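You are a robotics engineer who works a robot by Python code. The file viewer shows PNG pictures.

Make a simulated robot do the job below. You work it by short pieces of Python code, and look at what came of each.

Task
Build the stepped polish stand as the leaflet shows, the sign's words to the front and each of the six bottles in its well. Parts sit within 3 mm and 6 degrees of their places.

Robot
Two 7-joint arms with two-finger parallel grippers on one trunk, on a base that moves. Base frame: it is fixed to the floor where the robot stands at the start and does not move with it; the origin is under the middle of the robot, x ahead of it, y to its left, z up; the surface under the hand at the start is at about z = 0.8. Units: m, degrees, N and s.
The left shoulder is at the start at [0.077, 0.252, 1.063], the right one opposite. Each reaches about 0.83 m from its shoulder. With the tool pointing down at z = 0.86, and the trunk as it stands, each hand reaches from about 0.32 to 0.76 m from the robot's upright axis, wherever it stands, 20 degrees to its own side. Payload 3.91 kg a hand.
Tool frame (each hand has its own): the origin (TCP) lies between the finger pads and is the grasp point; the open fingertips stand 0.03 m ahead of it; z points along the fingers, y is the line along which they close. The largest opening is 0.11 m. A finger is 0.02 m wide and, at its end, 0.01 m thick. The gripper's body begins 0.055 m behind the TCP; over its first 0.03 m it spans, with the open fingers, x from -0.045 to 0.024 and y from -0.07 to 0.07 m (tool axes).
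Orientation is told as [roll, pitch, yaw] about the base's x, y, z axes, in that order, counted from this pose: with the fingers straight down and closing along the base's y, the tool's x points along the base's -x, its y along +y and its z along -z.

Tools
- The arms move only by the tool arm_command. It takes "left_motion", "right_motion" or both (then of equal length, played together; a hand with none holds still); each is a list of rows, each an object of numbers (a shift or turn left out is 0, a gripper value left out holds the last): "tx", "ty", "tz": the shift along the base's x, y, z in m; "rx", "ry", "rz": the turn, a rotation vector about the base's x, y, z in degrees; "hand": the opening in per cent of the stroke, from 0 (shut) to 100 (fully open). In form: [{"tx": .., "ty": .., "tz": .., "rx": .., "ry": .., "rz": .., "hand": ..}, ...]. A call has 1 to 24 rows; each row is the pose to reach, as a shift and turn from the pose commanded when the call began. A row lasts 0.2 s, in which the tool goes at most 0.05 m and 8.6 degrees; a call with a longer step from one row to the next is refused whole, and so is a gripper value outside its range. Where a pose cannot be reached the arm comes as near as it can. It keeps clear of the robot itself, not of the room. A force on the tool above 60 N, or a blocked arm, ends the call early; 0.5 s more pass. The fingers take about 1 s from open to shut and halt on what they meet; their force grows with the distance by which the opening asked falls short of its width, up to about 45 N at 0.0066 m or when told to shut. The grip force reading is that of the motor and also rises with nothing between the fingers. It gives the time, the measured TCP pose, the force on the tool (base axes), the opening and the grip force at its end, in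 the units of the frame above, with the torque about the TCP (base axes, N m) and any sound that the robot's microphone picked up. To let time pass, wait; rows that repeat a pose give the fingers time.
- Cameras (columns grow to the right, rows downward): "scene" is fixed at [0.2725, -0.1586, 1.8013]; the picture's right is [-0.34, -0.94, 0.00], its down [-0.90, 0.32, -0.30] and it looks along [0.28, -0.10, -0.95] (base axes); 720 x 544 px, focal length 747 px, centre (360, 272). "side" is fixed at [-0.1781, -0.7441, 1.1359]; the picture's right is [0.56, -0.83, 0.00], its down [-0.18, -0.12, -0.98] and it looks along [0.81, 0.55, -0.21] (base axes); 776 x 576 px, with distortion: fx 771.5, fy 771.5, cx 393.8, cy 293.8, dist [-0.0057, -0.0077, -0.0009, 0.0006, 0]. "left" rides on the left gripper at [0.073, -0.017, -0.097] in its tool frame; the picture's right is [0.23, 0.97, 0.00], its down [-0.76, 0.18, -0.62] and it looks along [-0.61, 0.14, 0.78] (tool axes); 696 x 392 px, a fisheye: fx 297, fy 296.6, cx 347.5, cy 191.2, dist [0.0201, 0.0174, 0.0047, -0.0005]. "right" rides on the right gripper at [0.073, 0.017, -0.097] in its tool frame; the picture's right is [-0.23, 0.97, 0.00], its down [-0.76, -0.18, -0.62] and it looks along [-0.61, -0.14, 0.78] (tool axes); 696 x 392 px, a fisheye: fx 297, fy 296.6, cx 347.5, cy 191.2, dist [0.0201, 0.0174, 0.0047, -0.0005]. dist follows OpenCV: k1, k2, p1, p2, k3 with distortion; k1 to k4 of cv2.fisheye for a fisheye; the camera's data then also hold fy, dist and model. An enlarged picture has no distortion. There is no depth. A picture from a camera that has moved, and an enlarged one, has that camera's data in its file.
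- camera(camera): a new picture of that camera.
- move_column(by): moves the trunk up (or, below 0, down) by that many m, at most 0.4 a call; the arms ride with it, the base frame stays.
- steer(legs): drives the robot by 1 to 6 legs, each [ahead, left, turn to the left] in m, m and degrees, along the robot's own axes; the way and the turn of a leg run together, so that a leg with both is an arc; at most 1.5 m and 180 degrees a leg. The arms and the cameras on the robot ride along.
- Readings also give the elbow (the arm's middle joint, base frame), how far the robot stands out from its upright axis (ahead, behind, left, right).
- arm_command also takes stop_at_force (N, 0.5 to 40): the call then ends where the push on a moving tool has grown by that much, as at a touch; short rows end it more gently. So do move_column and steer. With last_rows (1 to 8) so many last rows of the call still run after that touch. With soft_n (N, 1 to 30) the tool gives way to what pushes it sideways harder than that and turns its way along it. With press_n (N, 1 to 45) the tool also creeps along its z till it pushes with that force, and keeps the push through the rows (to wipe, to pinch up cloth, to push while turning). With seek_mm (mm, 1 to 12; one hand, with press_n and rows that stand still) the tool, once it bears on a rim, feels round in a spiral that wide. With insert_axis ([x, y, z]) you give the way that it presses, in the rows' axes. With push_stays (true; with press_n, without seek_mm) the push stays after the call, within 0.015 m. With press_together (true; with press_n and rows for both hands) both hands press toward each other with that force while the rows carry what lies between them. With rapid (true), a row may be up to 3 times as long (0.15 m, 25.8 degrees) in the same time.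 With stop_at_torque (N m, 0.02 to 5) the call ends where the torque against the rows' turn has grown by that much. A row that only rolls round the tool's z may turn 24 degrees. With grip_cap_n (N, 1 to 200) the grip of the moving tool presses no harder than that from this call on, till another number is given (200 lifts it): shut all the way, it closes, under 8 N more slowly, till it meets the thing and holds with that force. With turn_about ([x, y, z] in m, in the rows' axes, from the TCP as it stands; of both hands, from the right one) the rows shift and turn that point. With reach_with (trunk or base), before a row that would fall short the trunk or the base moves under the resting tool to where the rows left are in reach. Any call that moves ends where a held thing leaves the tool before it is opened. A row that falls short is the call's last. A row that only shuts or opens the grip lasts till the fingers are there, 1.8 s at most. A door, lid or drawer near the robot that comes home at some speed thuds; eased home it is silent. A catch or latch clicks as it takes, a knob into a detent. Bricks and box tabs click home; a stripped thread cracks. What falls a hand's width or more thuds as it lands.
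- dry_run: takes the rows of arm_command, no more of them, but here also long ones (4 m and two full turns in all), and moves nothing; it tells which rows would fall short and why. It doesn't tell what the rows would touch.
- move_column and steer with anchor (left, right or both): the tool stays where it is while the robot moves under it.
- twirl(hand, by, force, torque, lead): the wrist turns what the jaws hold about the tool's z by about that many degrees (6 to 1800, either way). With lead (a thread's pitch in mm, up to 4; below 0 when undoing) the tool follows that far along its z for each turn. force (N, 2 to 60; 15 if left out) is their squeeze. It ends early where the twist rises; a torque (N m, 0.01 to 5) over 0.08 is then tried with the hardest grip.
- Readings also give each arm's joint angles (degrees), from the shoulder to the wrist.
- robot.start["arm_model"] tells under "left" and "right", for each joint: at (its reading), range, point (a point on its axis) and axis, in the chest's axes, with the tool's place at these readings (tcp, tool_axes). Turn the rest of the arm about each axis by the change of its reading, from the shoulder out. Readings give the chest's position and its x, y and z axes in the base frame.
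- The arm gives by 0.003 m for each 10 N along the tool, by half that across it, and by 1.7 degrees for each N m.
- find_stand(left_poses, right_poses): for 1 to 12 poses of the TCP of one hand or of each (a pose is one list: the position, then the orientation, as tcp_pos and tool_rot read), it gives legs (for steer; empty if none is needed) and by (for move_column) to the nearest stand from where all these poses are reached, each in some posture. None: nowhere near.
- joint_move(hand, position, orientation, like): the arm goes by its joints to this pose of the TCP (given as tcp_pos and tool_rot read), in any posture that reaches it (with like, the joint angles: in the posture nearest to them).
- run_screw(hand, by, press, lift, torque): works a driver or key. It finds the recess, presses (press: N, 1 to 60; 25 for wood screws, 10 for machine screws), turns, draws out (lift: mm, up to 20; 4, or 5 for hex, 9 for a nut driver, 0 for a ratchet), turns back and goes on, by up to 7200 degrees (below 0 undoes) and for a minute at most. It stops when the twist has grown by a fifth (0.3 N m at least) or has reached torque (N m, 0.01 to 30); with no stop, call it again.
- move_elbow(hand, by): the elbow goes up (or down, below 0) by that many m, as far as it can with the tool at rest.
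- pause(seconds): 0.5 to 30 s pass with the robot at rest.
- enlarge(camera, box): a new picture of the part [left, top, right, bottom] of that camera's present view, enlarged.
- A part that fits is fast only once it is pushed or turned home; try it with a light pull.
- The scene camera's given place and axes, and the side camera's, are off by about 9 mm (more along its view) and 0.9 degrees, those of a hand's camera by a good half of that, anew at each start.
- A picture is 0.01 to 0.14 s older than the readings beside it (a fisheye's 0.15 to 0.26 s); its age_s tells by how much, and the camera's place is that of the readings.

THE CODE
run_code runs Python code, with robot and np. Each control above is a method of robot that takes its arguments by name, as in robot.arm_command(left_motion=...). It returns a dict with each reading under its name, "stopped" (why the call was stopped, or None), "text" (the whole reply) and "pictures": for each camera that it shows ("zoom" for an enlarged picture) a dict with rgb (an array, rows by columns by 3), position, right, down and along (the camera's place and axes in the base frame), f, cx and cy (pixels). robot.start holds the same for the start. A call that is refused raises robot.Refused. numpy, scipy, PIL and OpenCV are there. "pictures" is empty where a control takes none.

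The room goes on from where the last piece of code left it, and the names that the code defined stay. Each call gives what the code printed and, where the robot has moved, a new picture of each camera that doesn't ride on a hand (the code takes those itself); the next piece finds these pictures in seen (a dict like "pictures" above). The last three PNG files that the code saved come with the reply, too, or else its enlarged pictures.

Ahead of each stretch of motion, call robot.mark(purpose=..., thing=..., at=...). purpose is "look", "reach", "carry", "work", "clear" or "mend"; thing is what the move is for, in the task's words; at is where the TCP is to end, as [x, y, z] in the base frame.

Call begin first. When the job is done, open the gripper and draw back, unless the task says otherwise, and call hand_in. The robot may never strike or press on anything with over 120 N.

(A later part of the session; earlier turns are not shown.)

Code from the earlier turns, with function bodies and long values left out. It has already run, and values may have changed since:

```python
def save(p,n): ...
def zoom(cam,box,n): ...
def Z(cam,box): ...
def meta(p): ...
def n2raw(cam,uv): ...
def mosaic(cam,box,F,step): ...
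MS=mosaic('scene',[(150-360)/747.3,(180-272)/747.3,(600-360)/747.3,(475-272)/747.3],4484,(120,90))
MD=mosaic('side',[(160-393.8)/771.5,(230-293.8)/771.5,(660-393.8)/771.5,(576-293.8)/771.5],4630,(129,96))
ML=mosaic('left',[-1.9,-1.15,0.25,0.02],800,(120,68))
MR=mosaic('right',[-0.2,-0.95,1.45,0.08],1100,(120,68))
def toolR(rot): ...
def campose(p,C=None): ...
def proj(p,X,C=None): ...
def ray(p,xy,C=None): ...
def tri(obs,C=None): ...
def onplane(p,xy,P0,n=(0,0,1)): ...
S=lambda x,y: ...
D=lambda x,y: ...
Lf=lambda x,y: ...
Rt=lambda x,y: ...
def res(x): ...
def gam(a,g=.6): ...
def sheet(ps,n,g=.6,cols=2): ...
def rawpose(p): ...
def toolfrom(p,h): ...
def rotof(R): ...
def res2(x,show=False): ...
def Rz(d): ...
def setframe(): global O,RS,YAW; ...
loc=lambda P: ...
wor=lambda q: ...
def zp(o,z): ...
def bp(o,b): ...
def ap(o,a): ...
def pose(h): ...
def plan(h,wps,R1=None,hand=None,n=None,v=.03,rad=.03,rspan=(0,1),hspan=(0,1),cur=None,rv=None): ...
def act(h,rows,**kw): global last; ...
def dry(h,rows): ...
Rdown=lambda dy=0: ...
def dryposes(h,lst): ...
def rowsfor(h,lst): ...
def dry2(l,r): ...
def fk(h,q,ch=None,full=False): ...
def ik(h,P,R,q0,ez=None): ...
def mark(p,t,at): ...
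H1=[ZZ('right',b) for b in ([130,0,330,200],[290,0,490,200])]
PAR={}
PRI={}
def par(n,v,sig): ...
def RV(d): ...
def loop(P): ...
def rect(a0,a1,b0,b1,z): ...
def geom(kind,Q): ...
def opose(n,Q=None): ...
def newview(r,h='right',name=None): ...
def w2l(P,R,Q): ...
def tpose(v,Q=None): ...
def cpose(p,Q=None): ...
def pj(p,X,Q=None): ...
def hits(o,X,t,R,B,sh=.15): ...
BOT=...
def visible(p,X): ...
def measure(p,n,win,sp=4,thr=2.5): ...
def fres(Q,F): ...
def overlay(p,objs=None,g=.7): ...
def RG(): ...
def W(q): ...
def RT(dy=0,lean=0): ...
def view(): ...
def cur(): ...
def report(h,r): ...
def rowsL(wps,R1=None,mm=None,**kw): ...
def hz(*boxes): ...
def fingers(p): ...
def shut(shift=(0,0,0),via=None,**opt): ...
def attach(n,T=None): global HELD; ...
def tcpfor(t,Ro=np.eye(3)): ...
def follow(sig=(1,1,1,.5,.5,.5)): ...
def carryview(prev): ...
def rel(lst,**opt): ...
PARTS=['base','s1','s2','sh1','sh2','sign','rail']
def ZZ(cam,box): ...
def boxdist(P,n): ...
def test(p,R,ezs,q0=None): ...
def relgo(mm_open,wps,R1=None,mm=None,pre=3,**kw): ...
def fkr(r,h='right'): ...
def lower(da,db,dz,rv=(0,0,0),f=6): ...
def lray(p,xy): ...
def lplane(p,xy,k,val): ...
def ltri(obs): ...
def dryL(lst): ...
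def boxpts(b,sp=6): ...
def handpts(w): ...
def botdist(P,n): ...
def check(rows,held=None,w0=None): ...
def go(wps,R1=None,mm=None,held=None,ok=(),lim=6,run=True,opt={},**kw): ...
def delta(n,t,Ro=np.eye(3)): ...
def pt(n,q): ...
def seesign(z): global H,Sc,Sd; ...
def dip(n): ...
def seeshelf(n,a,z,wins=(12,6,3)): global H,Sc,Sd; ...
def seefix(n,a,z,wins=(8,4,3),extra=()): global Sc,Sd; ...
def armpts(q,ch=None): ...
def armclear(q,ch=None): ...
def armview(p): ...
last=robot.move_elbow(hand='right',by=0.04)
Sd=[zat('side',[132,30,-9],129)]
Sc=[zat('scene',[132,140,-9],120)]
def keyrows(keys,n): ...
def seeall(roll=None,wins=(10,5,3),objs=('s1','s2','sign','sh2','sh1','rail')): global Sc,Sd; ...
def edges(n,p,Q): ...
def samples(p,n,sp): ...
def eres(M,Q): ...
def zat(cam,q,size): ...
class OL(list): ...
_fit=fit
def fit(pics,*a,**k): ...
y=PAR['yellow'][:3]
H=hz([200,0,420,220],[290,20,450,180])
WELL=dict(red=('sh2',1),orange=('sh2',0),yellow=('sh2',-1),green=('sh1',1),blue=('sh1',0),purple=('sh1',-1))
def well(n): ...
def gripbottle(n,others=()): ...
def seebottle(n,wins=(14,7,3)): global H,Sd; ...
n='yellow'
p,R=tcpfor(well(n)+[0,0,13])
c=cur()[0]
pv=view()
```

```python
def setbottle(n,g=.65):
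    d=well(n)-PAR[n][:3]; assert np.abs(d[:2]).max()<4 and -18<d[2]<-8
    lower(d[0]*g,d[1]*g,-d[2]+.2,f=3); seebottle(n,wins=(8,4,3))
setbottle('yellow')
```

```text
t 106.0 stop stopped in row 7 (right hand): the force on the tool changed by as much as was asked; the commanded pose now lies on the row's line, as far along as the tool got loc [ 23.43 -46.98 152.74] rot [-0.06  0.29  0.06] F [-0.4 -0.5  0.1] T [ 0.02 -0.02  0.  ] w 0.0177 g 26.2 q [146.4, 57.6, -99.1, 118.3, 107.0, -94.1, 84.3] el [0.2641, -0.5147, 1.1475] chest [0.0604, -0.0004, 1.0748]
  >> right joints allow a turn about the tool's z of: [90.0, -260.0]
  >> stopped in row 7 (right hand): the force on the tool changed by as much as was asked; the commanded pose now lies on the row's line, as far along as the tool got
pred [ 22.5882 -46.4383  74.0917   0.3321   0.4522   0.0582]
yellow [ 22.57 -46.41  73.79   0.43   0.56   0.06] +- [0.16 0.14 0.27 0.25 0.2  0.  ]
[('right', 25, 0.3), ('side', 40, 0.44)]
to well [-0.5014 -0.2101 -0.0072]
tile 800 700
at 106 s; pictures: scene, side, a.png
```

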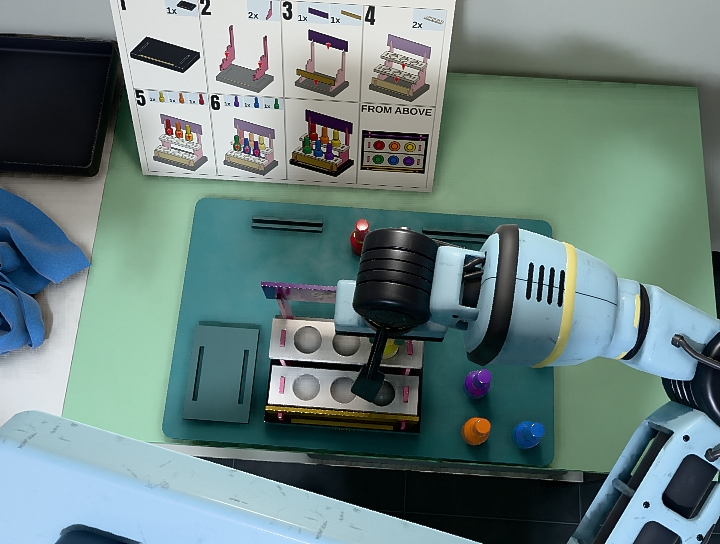

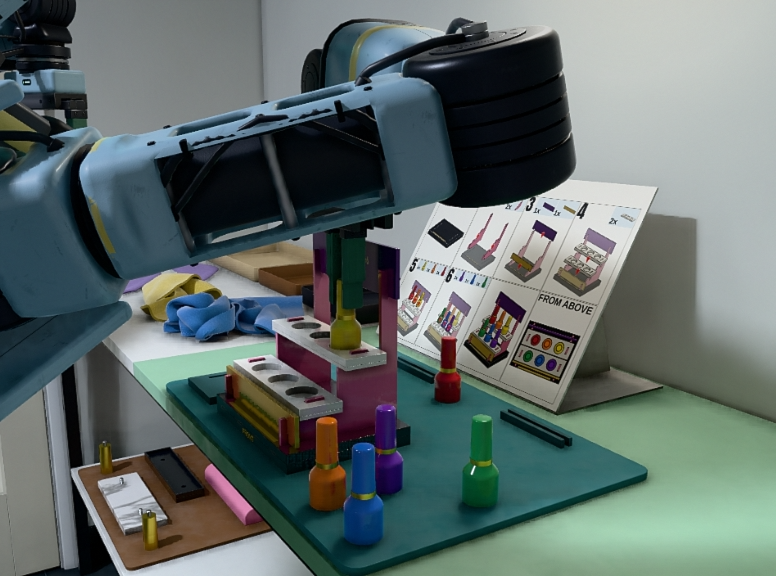

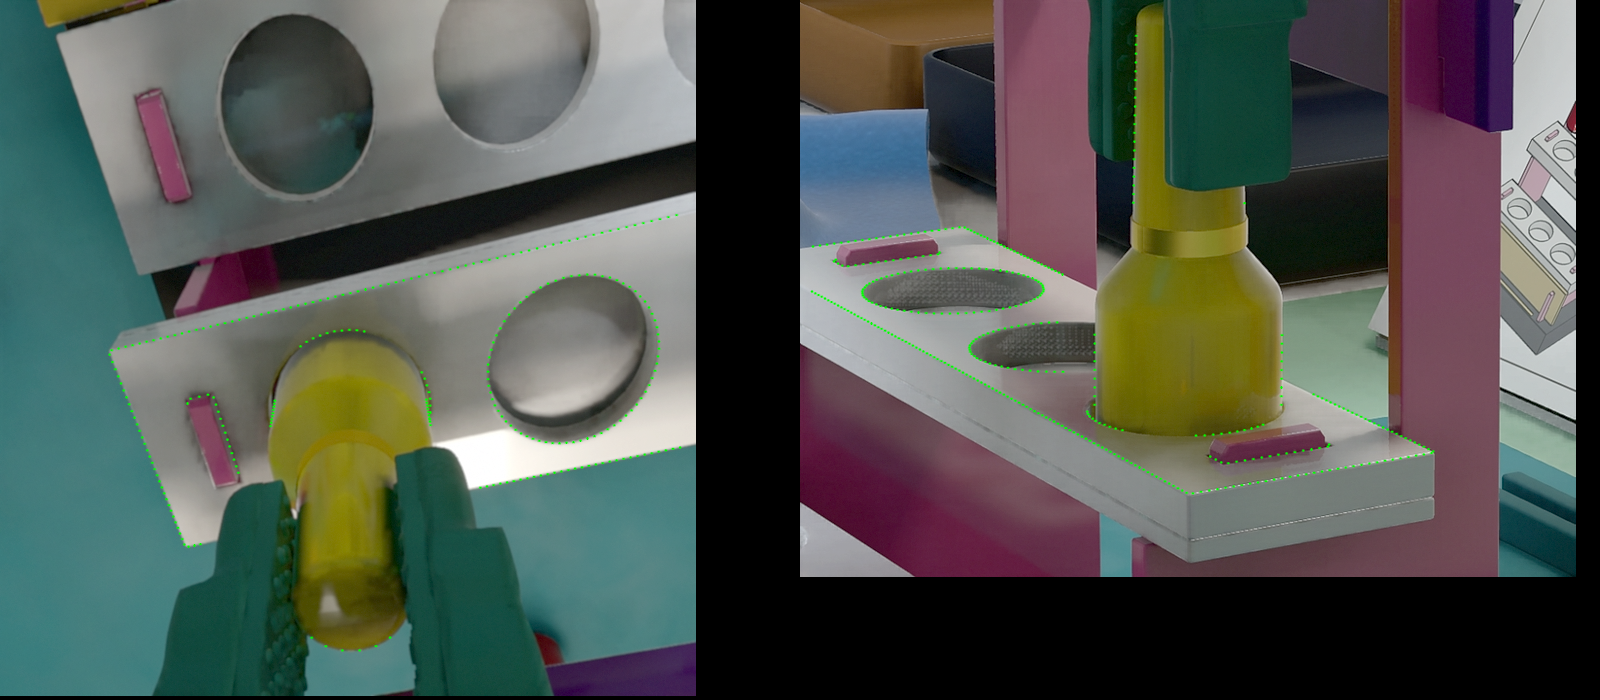

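```python
for m in('orange','blue','purple','green'):
    for lean in(0,-6):
        R=RT(0,lean); test(np.round(PAR[m][:3]+[0,0,66]-R[:,2]*17),R,[1.09],q0=[130,85,-95,140,93,-87,80])
c=cur()[0]; b=PAR['orange'][:3]
rows=rowsL([[c[0],c[1],215],[b[0],b[1],205],[b[0],b[1],62]],RT(),rad=[.03,.06]); dry('right',rows)
```

```text
[ -63. -170.   62.] [ 170.   87. -134.  144.   95.  -90.   80.] 2.9 [ 0.12  -0.583  1.079] {'s1': 110, 's2': 237, 'sign': 93}
[ -61. -170.   62.] [ 170.   85. -135.  141.  100.  -90.   78.] 0.0 [ 0.126 -0.582  1.085] {'s1': 101, 's2': 234, 'sign': 81}
[ -63. -235.   62.] [103. 103. -69. 144.  95. -88.  65.] 0.0 [ 0.035 -0.582  1.09 ] {'s1': 171, 's2': 302, 'sign': 151}
[ -61. -235.   62.] [ 98. 101. -65. 140. 100. -91.  64.] 0.0 [ 0.05  -0.584  1.089] {'s1': 162, 's2': 293, 'sign': 142}
[  -3. -170.   62.] [ 159.   83. -125.  133.   94.  -88.   73.] 0.0 [ 0.142 -0.579  1.089] {'s1': 98, 's2': 227, 'sign': 73}
[  -1. -170.   62.] [ 152.   81. -119.  128.  100.  -90.   70.] 0.0 [ 0.152 -0.576  1.089] {'s1': 92, 's2': 220, 'sign': 67}
[  57. -235.   62.] [ 170.   88. -135.  120.   93.  -91.   55.] 0.0 [ 0.116 -0.583  1.074] {'s1': 125, 's2': 266, 'sign': 100}
[  59. -235.   62.] [ 170.   84. -138.  115.   99.  -92.   53.] 0.0 [ 0.131 -0.581  1.089] {'s1': 124, 's2': 265, 'sign': 98}
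right hand would fall short: row 13, 14 (row 13: joint 4 at its end (1 is at the shoulder); short by 0.008 m and 0.0 degrees; the last pose is in reach with the trunk moved by 0.05 m; with reach_with the robot looks for a place from which the rows are in reach)
at 106 s; pictures: scene, side
```

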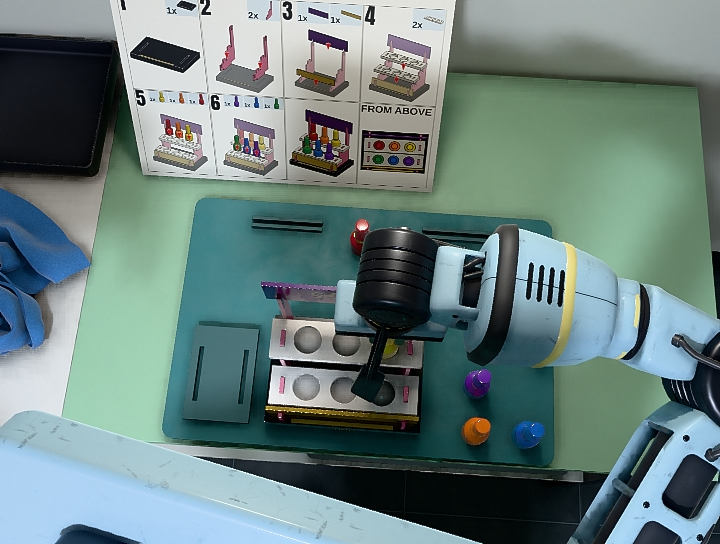

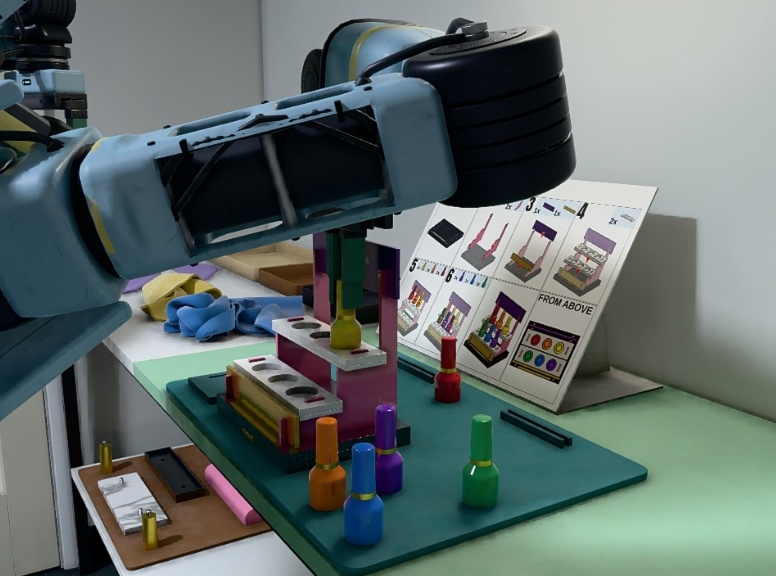

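```python
def release(n):
    c=cur()[0]; mark('clear',n+' bottle',W(c+[0,0,50])); rel([[0,0,0,34]]); PAR[n][2]=well(n)[2]; BOT[n]=list(PAR[n][:3]); return c
def graspat(n,lean=0): R=RT(0,lean); return PAR[n][:3]+[0,0,66]-R[:,2]*17,R
c=release('yellow'); n='orange'; g,R=graspat(n,-6); mark('reach','orange bottle',W(g))
pv=view(); go([[c[0],c[1],222],[g[0]+8,g[1],210],g],R,mm=38,rad=[.028,.06],rspan=(.15,.6),hspan=(.2,.7),v=.034,ok=('yellow',)); carryview(pv)
gripbottle(n)
p,R=tcpfor(well(n)+[0,0,13]); c=cur()[0]
mark('carry','orange bottle',W(p-[0,0,13]))
pv=view(); go([[c[0],c[1],110],[c[0]+10,c[1]+10,185],[-35,-10,200],[p[0],p[1],200],p],R,held=n,rad=[.02,.035,.03,.02],v=.03,ok=('sh2',)); carryview(pv)
seebottle(n)
```

```text
t 106.5 stop None loc [ 23.43 -46.98 152.74] rot [-0.06  0.29  0.06] F [-0.4  0.6 -0.2] T [ 0.02  0.02 -0.01] w 0.0337 g 0.0 q [146.4, 57.6, -99.1, 118.3, 107.0, -94.1, 84.3] el [0.2641, -0.5147, 1.1475] chest [0.0604, -0.0004, 1.0748]
  >> right joints allow a turn about the tool's z of: [90.0, -260.0]
13 rows; hand {'s1': 13.4, 'sign': 20.9, 'yellow': 6.6, 'orange': 9.0, 'blue': 20.3} held {}
t 109.6 stop None loc [ -59.69 -170.71   59.31] rot [0.25 5.96 0.12] F [ 0.9 -0.3 -0.2] T [0.01 0.03 0.  ] w 0.0366 g 0.0 q [137.3, 86.8, -102.1, 140.4, 98.7, -92.3, 77.7] el [0.1255, -0.5829, 1.0684] chest [0.0604, -0.0004, 1.0751]
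  >> right joints allow a turn about the tool's z of: [90.0, -250.0]
V48 [ 0.55  0.11  2.64 -0.01 -0.02  0.  ] +- [0.15 0.06 0.35 0.04 0.05 0.05]
[('right', 69, 0.35), ('right', 66, 0.59)]
off [ -3.5346   0.3382 -82.6781]
t 110.6 stop None loc [ -62.89 -170.48   59.55] rot [0.16 5.99 0.14] F [ 0.1 -0.4  0.1] T [ 0.01 -0.03  0.02] w 0.0174 g 25.7 q [137.2, 86.9, -101.9, 141.0, 98.8, -92.4, 78.2] el [0.1255, -0.5829, 1.0684] chest [0.0604, -0.0004, 1.075]
  >> right joints allow a turn about the tool's z of: [90.0, -250.0]
15 rows; hand {'sign': 20.1, 'yellow': 18.0} held {'sh2': 4.9, 'sign': 17.3, 'yellow': 13.9, 'purple': 27.2}
t 114.1 stop None loc [ 21.9    0.52 166.65] rot [0.25 5.97 0.1 ] F [-0.6 -0.5 -0.4] T [ 0.01 -0.01  0.01] w 0.0174 g 25.7 q [142.2, 49.0, -93.8, 109.8, 112.2, -96.4, 85.9] el [0.3052, -0.4834, 1.1464] chest [0.0604, -0.0004, 1.0752]
  >> right joints allow a turn about the tool's z of: [90.0, -260.0]
pred [21.6793  0.87   86.5149  0.0283 -0.0586  0.0398]
orange [21.52  0.66 86.35 -0.19  0.11  0.04] +- [0.1  0.11 0.16 0.22 0.14 0.  ]
[('right', 49, 0.2), ('side', 46, 0.33)]
to well [  0.4337  -0.4514 -12.5903]
tile 800 700
at 114 s; pictures: scene, side, a.png
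```

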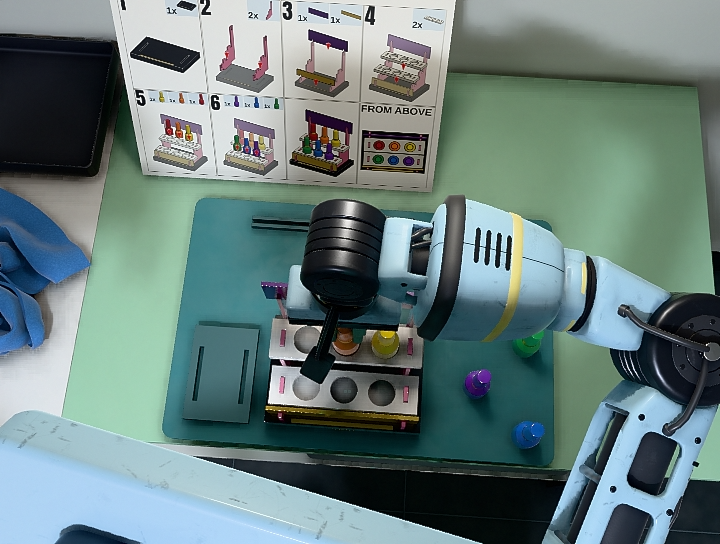

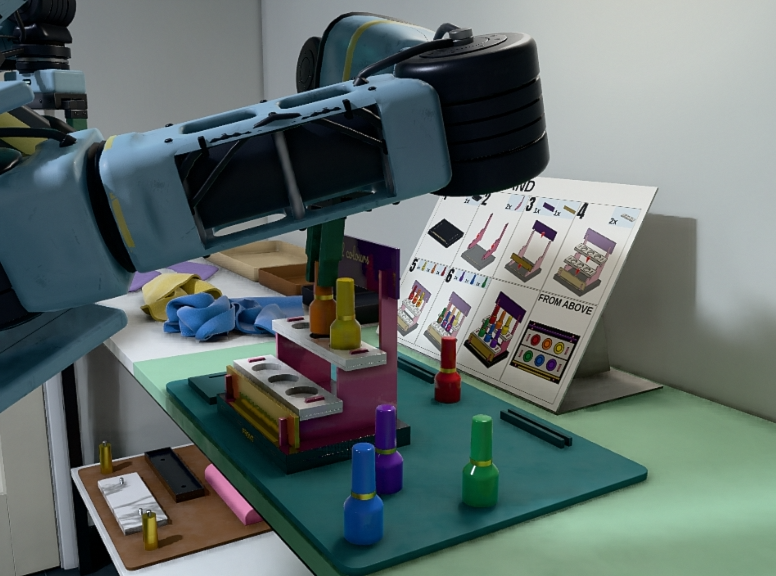

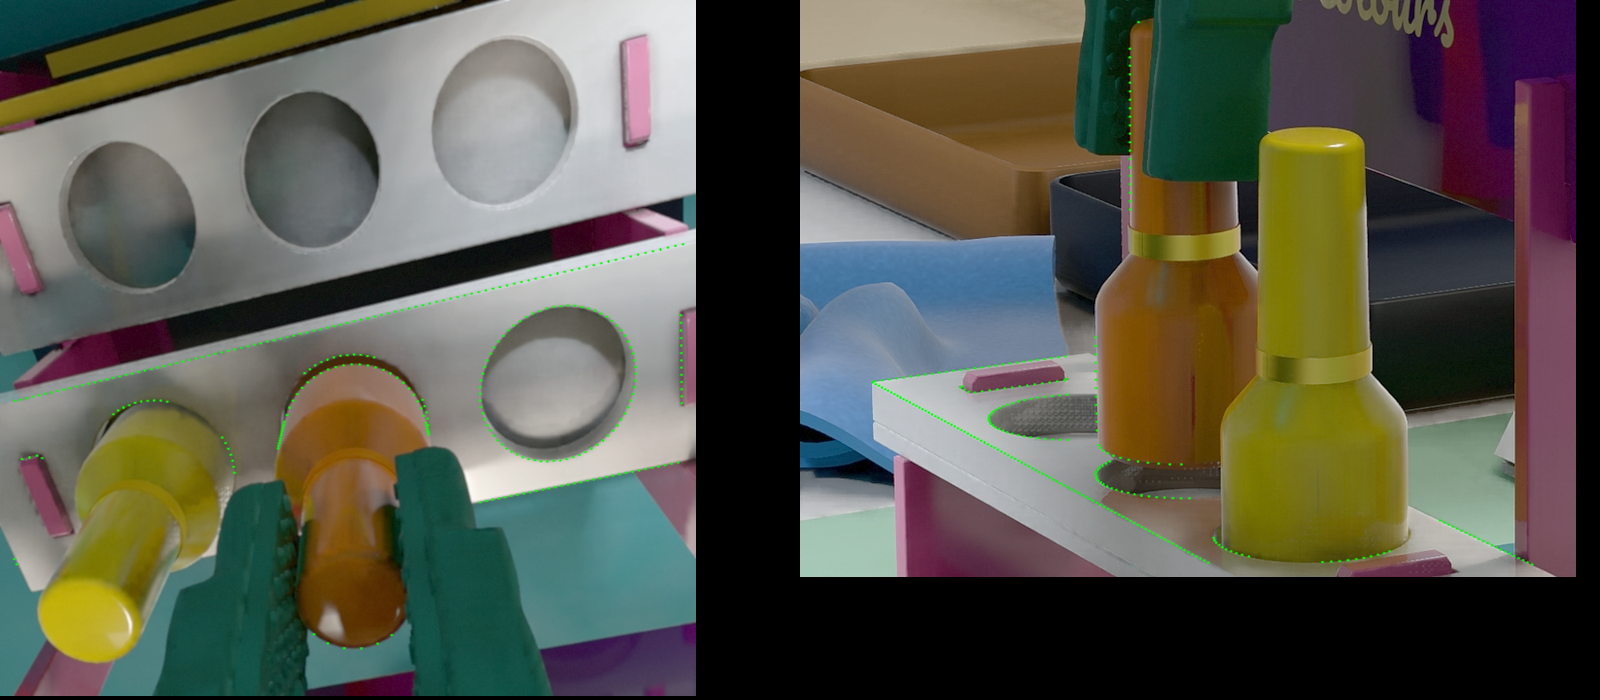

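```python
def setbottle(n,g=.55):
    d=well(n)-PAR[n][:3]; assert np.abs(d[:2]).max()<4 and -18<d[2]<-8
    lower(d[0]*g,d[1]*g,-d[2]-.1,f=3); seebottle(n,wins=(8,4,3))
    d=well(n)-PAR[n][:3]; assert np.hypot(*d[:2])<1.6 and abs(d[2])<1.5
def gripbottle(n,others=(),lean=0):
    H=hz([200,0,420,220],[290,20,450,180]); v=view(); PRI[v]=(PAR[v].copy()*[1,1,1,0,0,0],np.array([1,1,1,.05,.05,.05]))
    fit(H,[n,*others],[v],wins=(18,10,5,3),sp=2); T=cur(); d=graspat(n,lean)[0]-T[0]; print('off',d)
    assert np.abs(d[:2]).max()<4
    shut([d[0]*.6,d[1]*.7,0] if np.abs(d[:2]).max()>.9 else [0,0,0],via=24,grip_cap_n=28); carryview(v)
    assert .014<last['right_gripper_width']<.021
    PAR[n][1]=cur()[0][1]; attach(n)
setbottle('orange')
c=release('orange'); n='red'; g,R=graspat(n); mark('reach','red bottle',W(g))
pv=view(); go([[c[0],c[1],255],[g[0]+5,g[1],255],g],R,mm=38,rad=[.03,.08],rspan=(.15,.6),hspan=(.2,.7),v=.036,ok=('orange','yellow')); carryview(pv)
print(armclear(last['right_joint angles']))
gripbottle(n)
p,R=tcpfor(well(n)+[0,0,13]); c=cur()[0]
mark('carry','red bottle',W(p-[0,0,13]))
pv=view(); go([[c[0],c[1],165],[c[0]-20,c[1]+5,302],[p[0]-3,p[1],302],p],R,held=n,rad=[.02,.07,.04],v=.034,ok=('sh2',)); carryview(pv)
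seebottle(n)
```

```text
t 115.8 stop None loc [ 21.21   0.62 154.89] rot [0.24 5.95 0.16] F [-0.7 -0.3 -0.5] T [ 0.03 -0.01  0.  ] w 0.0174 g 25.3 q [141.0, 49.3, -94.2, 110.7, 111.0, -95.3, 86.1] el [0.3051, -0.4859, 1.1397] chest [0.0604, -0.0004, 1.0752]
  >> right joints allow a turn about the tool's z of: [90.0, -260.0]
pred [20.9067  0.6321 74.7886 -0.2215  0.1612  0.0396]
orange [21.    0.66 74.64 -0.23  0.1   0.04] +- [0.19 0.17 0.31 0.25 0.21 0.  ]
[('right', 20, 0.31), ('side', 32, 0.13)]
to well [ 0.9552 -0.4471 -0.8785]
tile 800 700
t 116.4 stop None loc [ 20.72   0.6  154.75] rot [0.21 5.94 0.26] F [-0.7  1.   0.8] T [ 0.03 -0.03 -0.01] w 0.0336 g 0.2 q [141.0, 49.3, -94.2, 110.8, 111.0, -95.3, 86.1] el [0.3051, -0.4859, 1.1397] chest [0.0604, -0.0004, 1.0752]
  >> right joints allow a turn about the tool's z of: [90.0, -260.0]
15 rows; hand {'sign': 20.3, 'red': 9.1, 'yellow': 7.6, 'orange': 6.6} held {}
t 119.7 stop None loc [184.13  -8.76  59.29] rot [ 0.23  0.16 -0.38] F [0.1 0.1 0.2] T [-0.04  0.01  0.03] w 0.0365 g 0.2 q [130.3, 42.9, -100.3, 80.4, 96.9, -86.2, 61.2] el [0.3369, -0.4541, 1.0963] chest [0.0606, -0.0004, 1.0745]
  >> right joints allow a turn about the tool's z of: [110.0, -230.0]
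{'s1': 53, 's2': 109, 'sign': 35}
V53 [-0.06  0.11  5.86  0.    0.    0.  ] +- [0.25 0.09 0.46 0.05 0.05 0.05]
[('right', 67, 0.97), ('right', 64, 0.73)]
off [-0.0822  0.9196 -2.9801]
t 121.1 stop None loc [184.4   -7.85  59.94] rot [ 0.32  0.12 -0.47] F [ 0.3  0.  -0.5] T [ 0.02  0.02 -0.01] w 0.0176 g 26.4 q [130.3, 42.8, -100.2, 80.3, 96.9, -86.2, 61.3] el [0.3402, -0.4555, 1.0959] chest [0.0605, -0.0004, 1.0745]
  >> right joints allow a turn about the tool's z of: [110.0, -230.0]
18 rows; hand {'s2': 17.1, 'sign': 21.6, 'orange': 17.7} held {'s2': 11.5, 'sh2': 4.9, 'sign': 14.9, 'orange': 14.0}
t 125.1 stop None loc [ 20.77  47.05 167.2 ] rot [ 0.27  0.12 -0.38] F [ 0.5 -0.9 -0.8] T [-0.01 -0.01  0.03] w 0.0176 g 26.0 q [143.2, 41.4, -94.8, 108.3, 107.9, -93.5, 91.3] el [0.3299, -0.451, 1.1631] chest [0.0605, -0.0004, 1.0747]
  >> right joints allow a turn about the tool's z of: [80.0, -260.0]
pred [21.1011 46.8839 83.4185 -0.1667  0.0175  0.0718]
red [21.68 46.81 86.05 -0.29 -0.18  0.07] +- [0.1  0.11 0.17 0.27 0.16 0.  ]
[('right', 55, 0.48), ('side', 45, 0.27)]
to well [  0.1522   0.2245 -12.3146]
tile 800 700
at 125 s; pictures: scene, side, a.png
```

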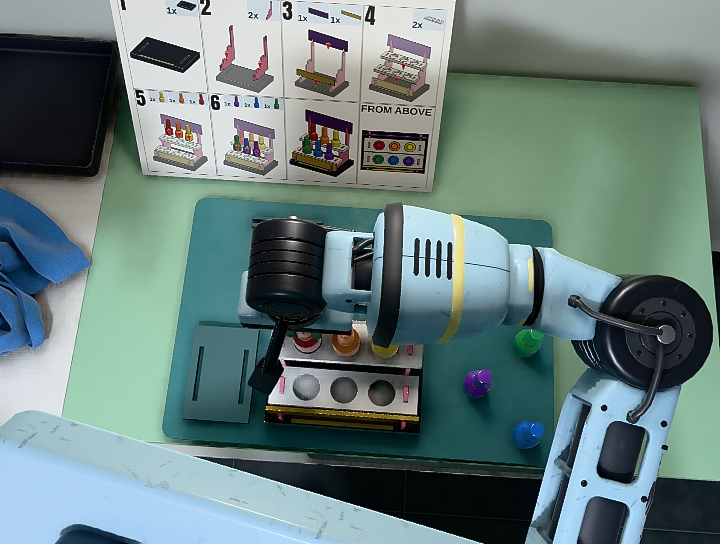

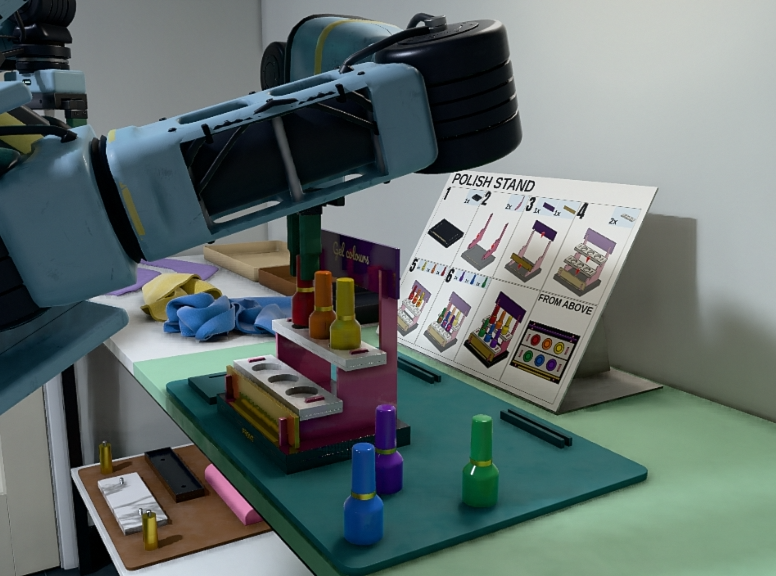

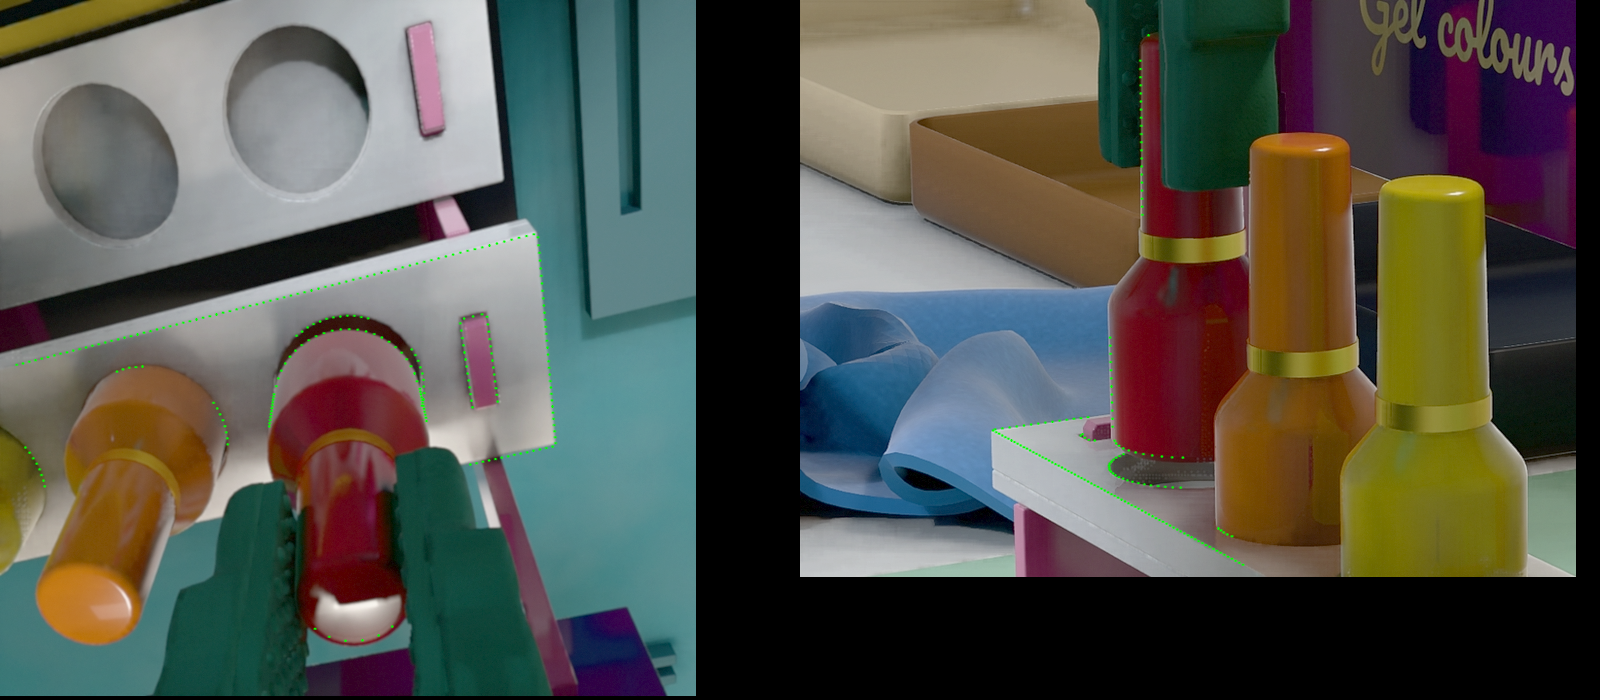

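```python
def setbottle(n,g=.6):
    d=well(n)-PAR[n][:3]; assert np.abs(d[:2]).max()<4 and -18<d[2]<-8
    lower(d[0]*g,d[1]*g,-d[2]+.2,f=3); seebottle(n,wins=(8,4,3))
    d=well(n)-PAR[n][:3]; assert np.hypot(*d[:2])<1.6 and abs(d[2])<1.5
setbottle('red')
c=release('red'); n='purple'; g,R=graspat(n); mark('reach','purple bottle',W(g))
pv=view(); go([[c[0],c[1],220],[g[0]-3,g[1]-6,215],g],R,mm=38,rad=[.025,.06],rspan=(.15,.6),hspan=(.2,.7),v=.036,ok=('orange','red')); carryview(pv)
print(armclear(last['right_joint angles']))
for m in PARTS[1:]: par(m,PAR[m],[1,1,1,1,1,.5])
seeall(wins=(8,4,3))
gripbottle(n)
p,R=tcpfor(well(n)+[0,0,13.5]); c=cur()[0]
mark('carry','purple bottle',W(p-[0,0,13.5]))
pv=view(); go([[c[0],c[1],152],[p[0]-6,p[1]-30,152],[p[0],p[1],152],p],R,held=n,rad=[.04,.02,.018],v=.028,ok=('sh1',)); carryview(pv)
seebottle(n)
```

```text
t 126.9 stop None loc [ 22.78  47.17 154.14] rot [ 0.21  0.18 -0.5 ] F [ 0.6 -0.3  0.8] T [-0.    0.01  0.01] w 0.0176 g 26.0 q [141.8, 41.6, -95.3, 108.7, 106.5, -92.5, 91.4] el [0.3322, -0.4496, 1.1503] chest [0.0603, -0.0004, 1.0748]
  >> right joints allow a turn about the tool's z of: [80.0, -260.0]
pred [22.9136 46.4584 72.2357 -0.3429 -0.1825  0.0844]
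red [22.59 46.53 73.29 -0.37  0.18  0.08] +- [0.19 0.14 0.28 0.25 0.22 0.  ]
[('right', 26, 0.13), ('side', 31, 0.37)]
to well [-0.759   0.5111  0.4412]
tile 800 700
t 127.5 stop None loc [ 22.55  47.74 154.79] rot [ 0.22  0.07 -0.4 ] F [-0.9 -0.1 -0.2] T [-0.03  0.03  0.02] w 0.0335 g 0.0 q [141.9, 41.5, -95.3, 108.7, 106.5, -92.5, 91.4] el [0.3322, -0.4496, 1.1503] chest [0.0605, -0.0004, 1.0747]
  >> right joints allow a turn about the tool's z of: [80.0, -260.0]
15 rows; hand {'s2': 14.4, 'sign': 21.6, 'red': 6.0, 'purple': 8.2, 'orange': 6.8} held {}
t 130.9 stop None loc [  -3.56 -170.08   59.8 ] rot [-0.06  0.1   0.03] F [-0.1  0.3  0. ] T [-0.05 -0.02  0.02] w 0.0368 g 0.1 q [133.1, 83.8, -98.1, 133.0, 92.8, -91.3, 73.2] el [0.1405, -0.5802, 1.0726] chest [0.0605, -0.0003, 1.0748]
  >> right joints allow a turn about the tool's z of: [90.0, -240.0]
{'s1': 96, 's2': 226, 'sign': 71}
s1 [ -0.63 -76.66   0.45  -0.06   0.12  -0.09] +- [0.19 0.08 0.21 0.07 0.25 0.05]
s2 [-0.51 77.05  0.26 -0.07  0.2  -0.07] +- [0.15 0.1  0.3  0.1  0.19 0.05]
sign [ 56.36  -0.18 137.18  -0.1    0.15  -0.04] +- [0.12 0.08 0.44 0.2  0.06 0.07]
sh2 [22.15  0.1  69.52 -0.16  0.61 -0.1 ] +- [0.15 0.06 0.46 0.52 0.41 0.12]
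sh1 [-28.52   0.02  27.89   0.04   0.01  -0.25] +- [0.04 0.04 0.1  0.09 0.15 0.03]
rail [-56.97  -0.01   2.37  -0.03   0.33  -0.04] +- [0.07 0.1  0.09 0.1  0.14 0.04]
[('side', 1, 0.0), ('side', 531, 0.33), ('scene', 418, 0.3), ('scene', 427, 0.25), ('scene', 550, 0.31), ('scene', 562, 0.35)]
V58 [ 0.78 -0.79  3.67  0.01 -0.01 -0.  ] +- [0.27 0.11 0.43 0.05 0.05 0.05]
[('right', 68, 1.02), ('right', 58, 1.02)]
off [-0.0702  0.586  -1.2381]
t 131.9 stop None loc [  -3.56 -170.56   59.76] rot [-0.05  0.11 -0.06] F [-0.2 -0.2  0.4] T [-0.    0.01 -0.01] w 0.0177 g 25.5 q [133.1, 83.9, -98.1, 133.0, 92.8, -91.3, 73.2] el [0.1405, -0.5802, 1.0726] chest [0.0604, -0.0004, 1.0748]
  >> right joints allow a turn about the tool's z of: [90.0, -240.0]
11 rows; hand {'sh2': 24.7, 'yellow': 26.0} held {'s1': 11.4, 'sh1': 5.5, 'sh2': 10.7, 'rail': 15.0, 'yellow': 18.9}
t 134.6 stop None loc [-28.97 -45.59 125.84] rot [-0.02  0.04 -0.1 ] F [0.3 0.  0.3] T [ 0.01  0.   -0.02] w 0.0177 g 25.0 q [142.1, 59.1, -96.1, 129.8, 104.9, -92.0, 94.6] el [0.2647, -0.5239, 1.1284] chest [0.06, 0.001, 1.0757]
  >> right joints allow a turn about the tool's z of: [80.0, -270.0]
pred [-29.6397 -46.2211  45.2432   0.0475  -0.0393   0.0341]
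purple [-29.37 -46.54  45.5    0.31  -0.04   0.03] +- [0.08 0.1  0.11 0.23 0.13 0.  ]
[('right', 56, 0.24), ('side', 71, 0.36)]
to well [  0.643   -0.2736 -13.6418]
tile 800 700
at 135 s; pictures: scene, side, a.png
```

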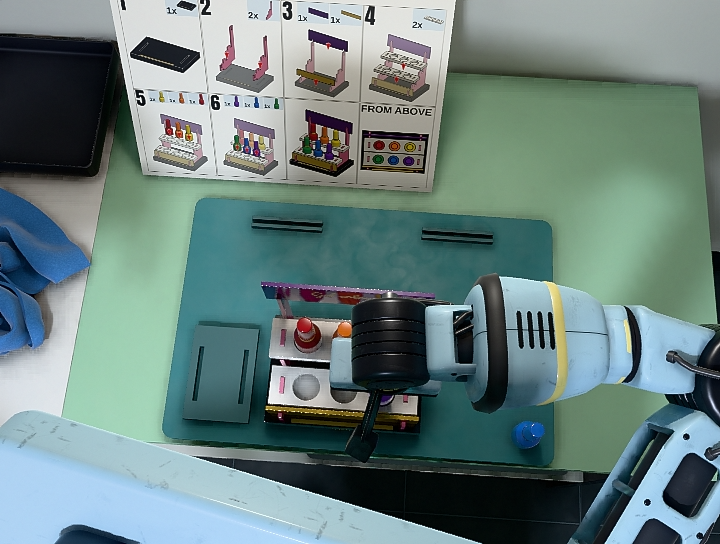

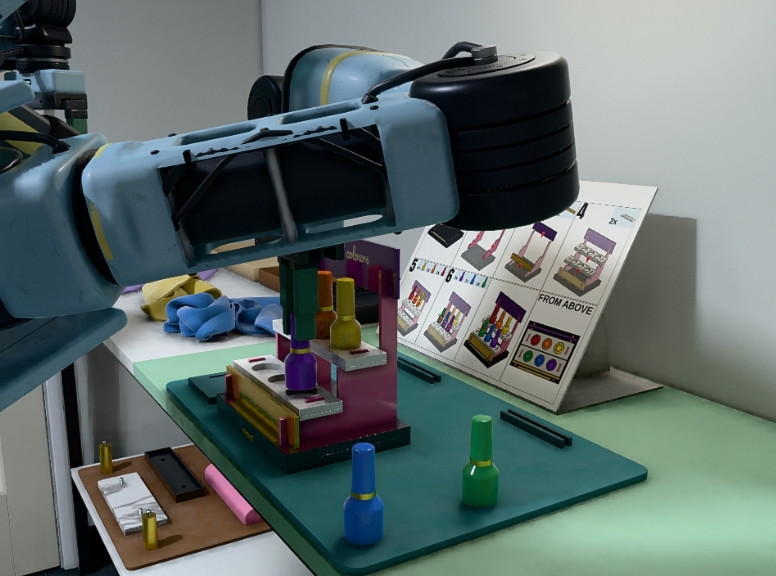

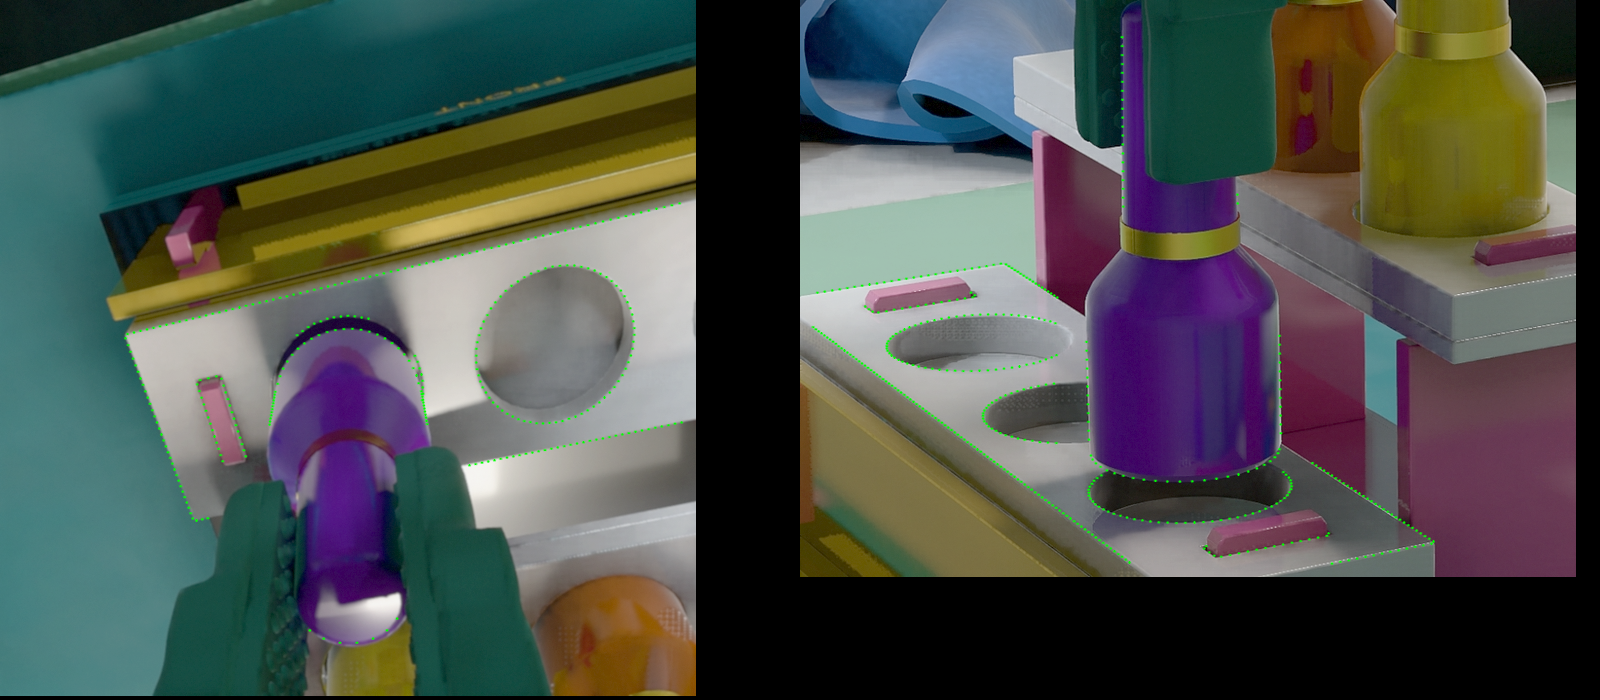

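```python
setbottle('purple')
c=release('purple'); n='blue'; g,R=graspat(n,-6); mark('reach','blue bottle',W(g))
pv=view(); go([[c[0],c[1],180],[g[0]+6,g[1],170],g],R,mm=38,rad=[.026,.06],rspan=(.25,.65),hspan=(.2,.7),v=.034,ok=('purple',)); carryview(pv)
gripbottle(n,lean=-6)
p,R=tcpfor(well(n)+[0,0,13.5]); c=cur()[0]
mark('carry','blue bottle',W(p-[0,0,13.5]))
pv=view(); go([[c[0],c[1],115],[-52,-130,218],[p[0]-6,p[1]+3,220],p],R,held=n,rad=[.035,.05,.028],v=.03,ok=('sh1',)); carryview(pv)
seebottle(n)
```

```text
t 136.2 stop None loc [-28.73 -46.1  111.31] rot [-0.08  0.17 -0.09] F [ 0.1 -0.7  0.6] T [ 0.02 -0.02  0.01] w 0.0177 g 25.1 q [140.3, 59.4, -96.9, 130.4, 102.8, -90.8, 94.7] el [0.2629, -0.524, 1.1226] chest [0.0599, 0.001, 1.0757]
  >> right joints allow a turn about the tool's z of: [80.0, -270.0]
pred [-27.9464 -46.0362  31.6015   0.3365  -0.0647   0.0484]
purple [-27.96 -45.98  31.52   0.33  -0.18   0.05] +- [0.13 0.14 0.32 0.24 0.17 0.  ]
[('right', 26, 0.23), ('side', 41, 0.43)]
to well [-0.7728 -0.8321  0.3454]
tile 800 700
t 136.7 stop None loc [-28.53 -46.01 111.87] rot [-0.04  0.08 -0.09] F [-0.5  0.1  0.3] T [ 0.01  0.   -0.02] w 0.0338 g 0.1 q [140.4, 59.4, -96.9, 130.4, 102.8, -90.8, 94.7] el [0.2629, -0.524, 1.1226] chest [0.0599, 0.001, 1.0757]
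  >> right joints allow a turn about the tool's z of: [80.0, -270.0]
13 rows; hand {'s1': 23.5, 'sh2': 17.5, 'yellow': 24.9, 'purple': 6.7, 'orange': 25.1, 'blue': 9.0} held {}
t 139.8 stop None loc [ -61.4  -234.42   59.32] rot [-0.27  5.88  0.07] F [-0.5 -0.4  0.2] T [0.01 0.03 0.  ] w 0.0367 g 0.1 q [141.0, 99.9, -103.7, 139.9, 96.9, -98.3, 65.1] el [0.0507, -0.5837, 1.0506] chest [0.0604, -0.0004, 1.0747]
  >> right joints allow a turn about the tool's z of: [100.0, -230.0]
V63 [-0.31  0.04  3.5  -0.01 -0.01 -0.  ] +- [0.16 0.07 0.41 0.05 0.05 0.05]
[('right', 69, 0.29), ('right', 63, 0.29)]
off [ 0.802  -0.7788 -0.7232]
t 140.7 stop None loc [ -61.52 -234.82   59.27] rot [-0.25  5.89 -0.03] F [-0.4  0.  -0.4] T [-0.04 -0.02  0.02] w 0.0176 g 20.3 q [140.9, 100.0, -103.6, 139.9, 96.9, -98.3, 65.1] el [0.0507, -0.5837, 1.0506] chest [0.0604, -0.0004, 1.0747]
  >> right joints allow a turn about the tool's z of: [100.0, -230.0]
17 rows; hand {'sh2': 25.4, 'sign': 28.5, 'purple': 17.1, 'orange': 25.5} held {'sh1': 5.5, 'sh2': 10.9, 'rail': 15.2, 'purple': 13.7, 'orange': 17.1}
t 144.5 stop None loc [-25.23  -0.13 124.29] rot [-0.15  5.94 -0.03] F [ 0.4 -0.5 -0.9] T [ 0.01 -0.01  0.02] w 0.0178 g 26.4 q [140.8, 50.4, -97.1, 121.2, 109.8, -89.9, 94.2] el [0.2996, -0.4868, 1.1376] chest [0.0604, -0.0004, 1.075]
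  >> right joints allow a turn about the tool's z of: [80.0, -270.0]
pred [-26.9299  -0.4732  43.6361   0.0767   0.037    0.005 ]
blue [-27.49  -1.25  44.22  -0.15   0.54   0.01] +- [0.13 0.12 0.23 0.36 0.18 0.  ]
[('right', 51, 0.43), ('side', 39, 0.49)]
to well [ -1.0286   1.2677 -12.3212]
tile 800 700
at 145 s; pictures: scene, side, a.png
```

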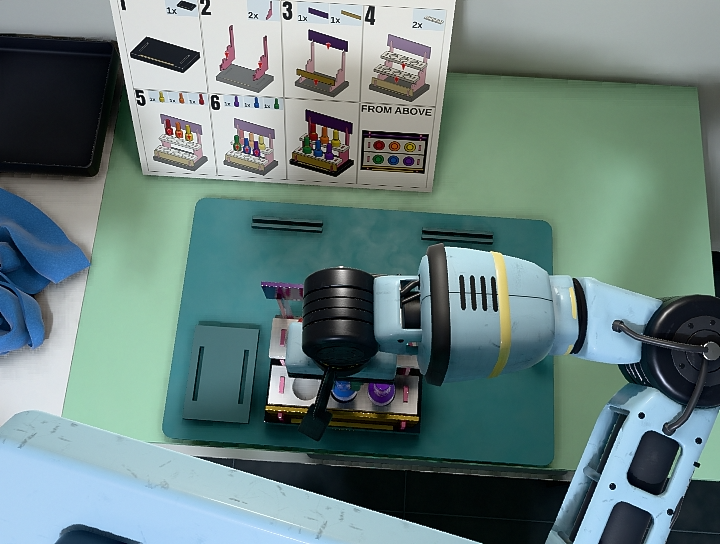

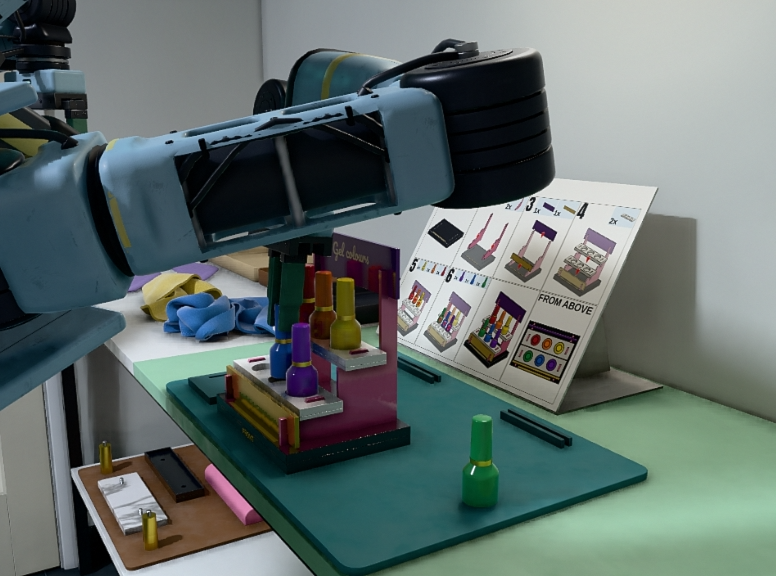

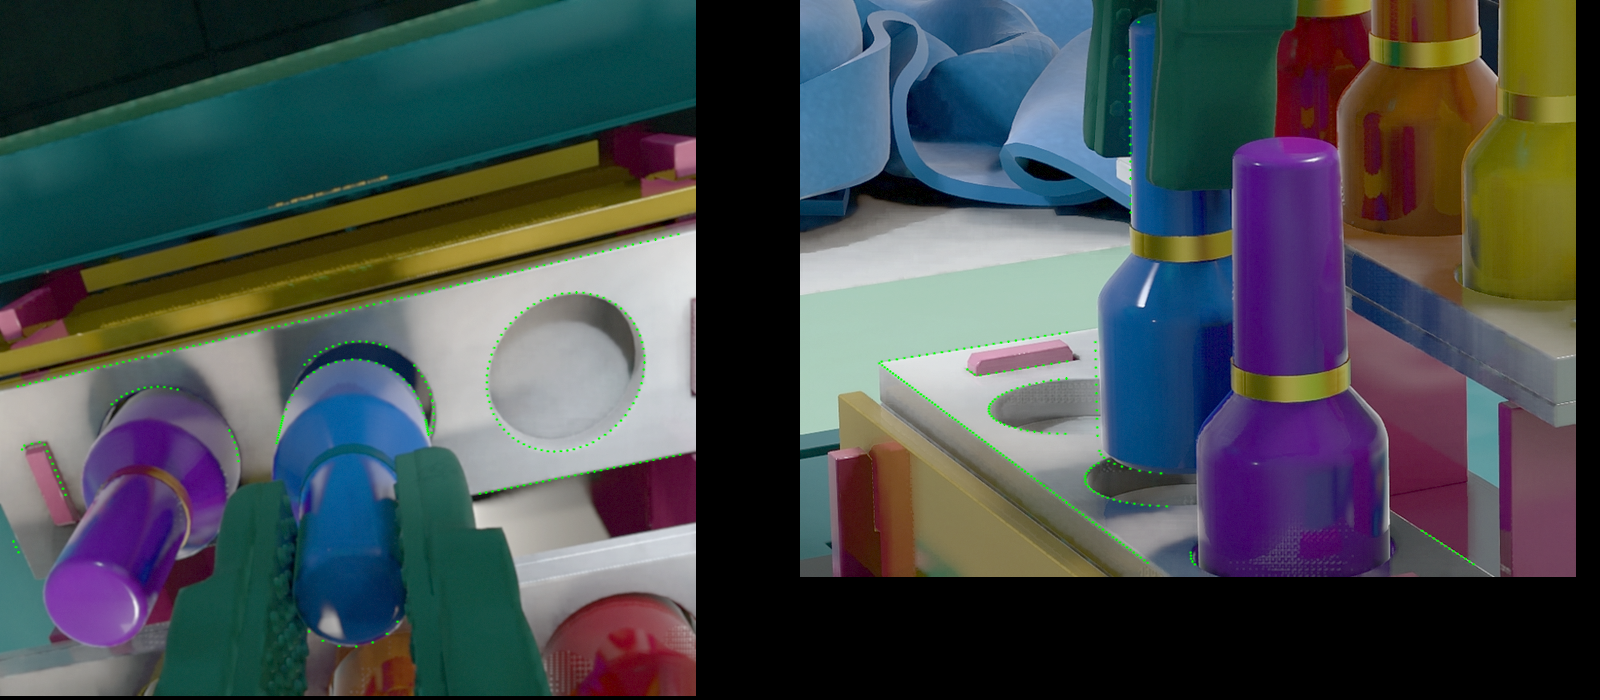

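```python
par('blue',[-26.8,-1,44,.08,.04,0],[1,1,1,.25,.25,.001]); Hb=hz([300,50,420,170])
fit(H[1:2]+Hb+Sd,['blue'],['blue'],wins=(5,3,3),sp=1); attach('blue'); print(well('blue')-PAR['blue'][:3])
sheet([overlay(Hb[0],['blue','sh1']),overlay(Sd[0],['blue','sh1'])],'a.png',g=.9)
```

```text
blue [-27.54  -1.25  44.38   0.07   0.48   0.  ] +- [0.06 0.05 0.14 0.16 0.09 0.  ]
[('right', 78, 0.25), ('right', 66, 0.27), ('side', 58, 0.46)]
[ -0.9832   1.269  -12.491 ]
tile 800 700
at 145 s; pictures: a.png
```

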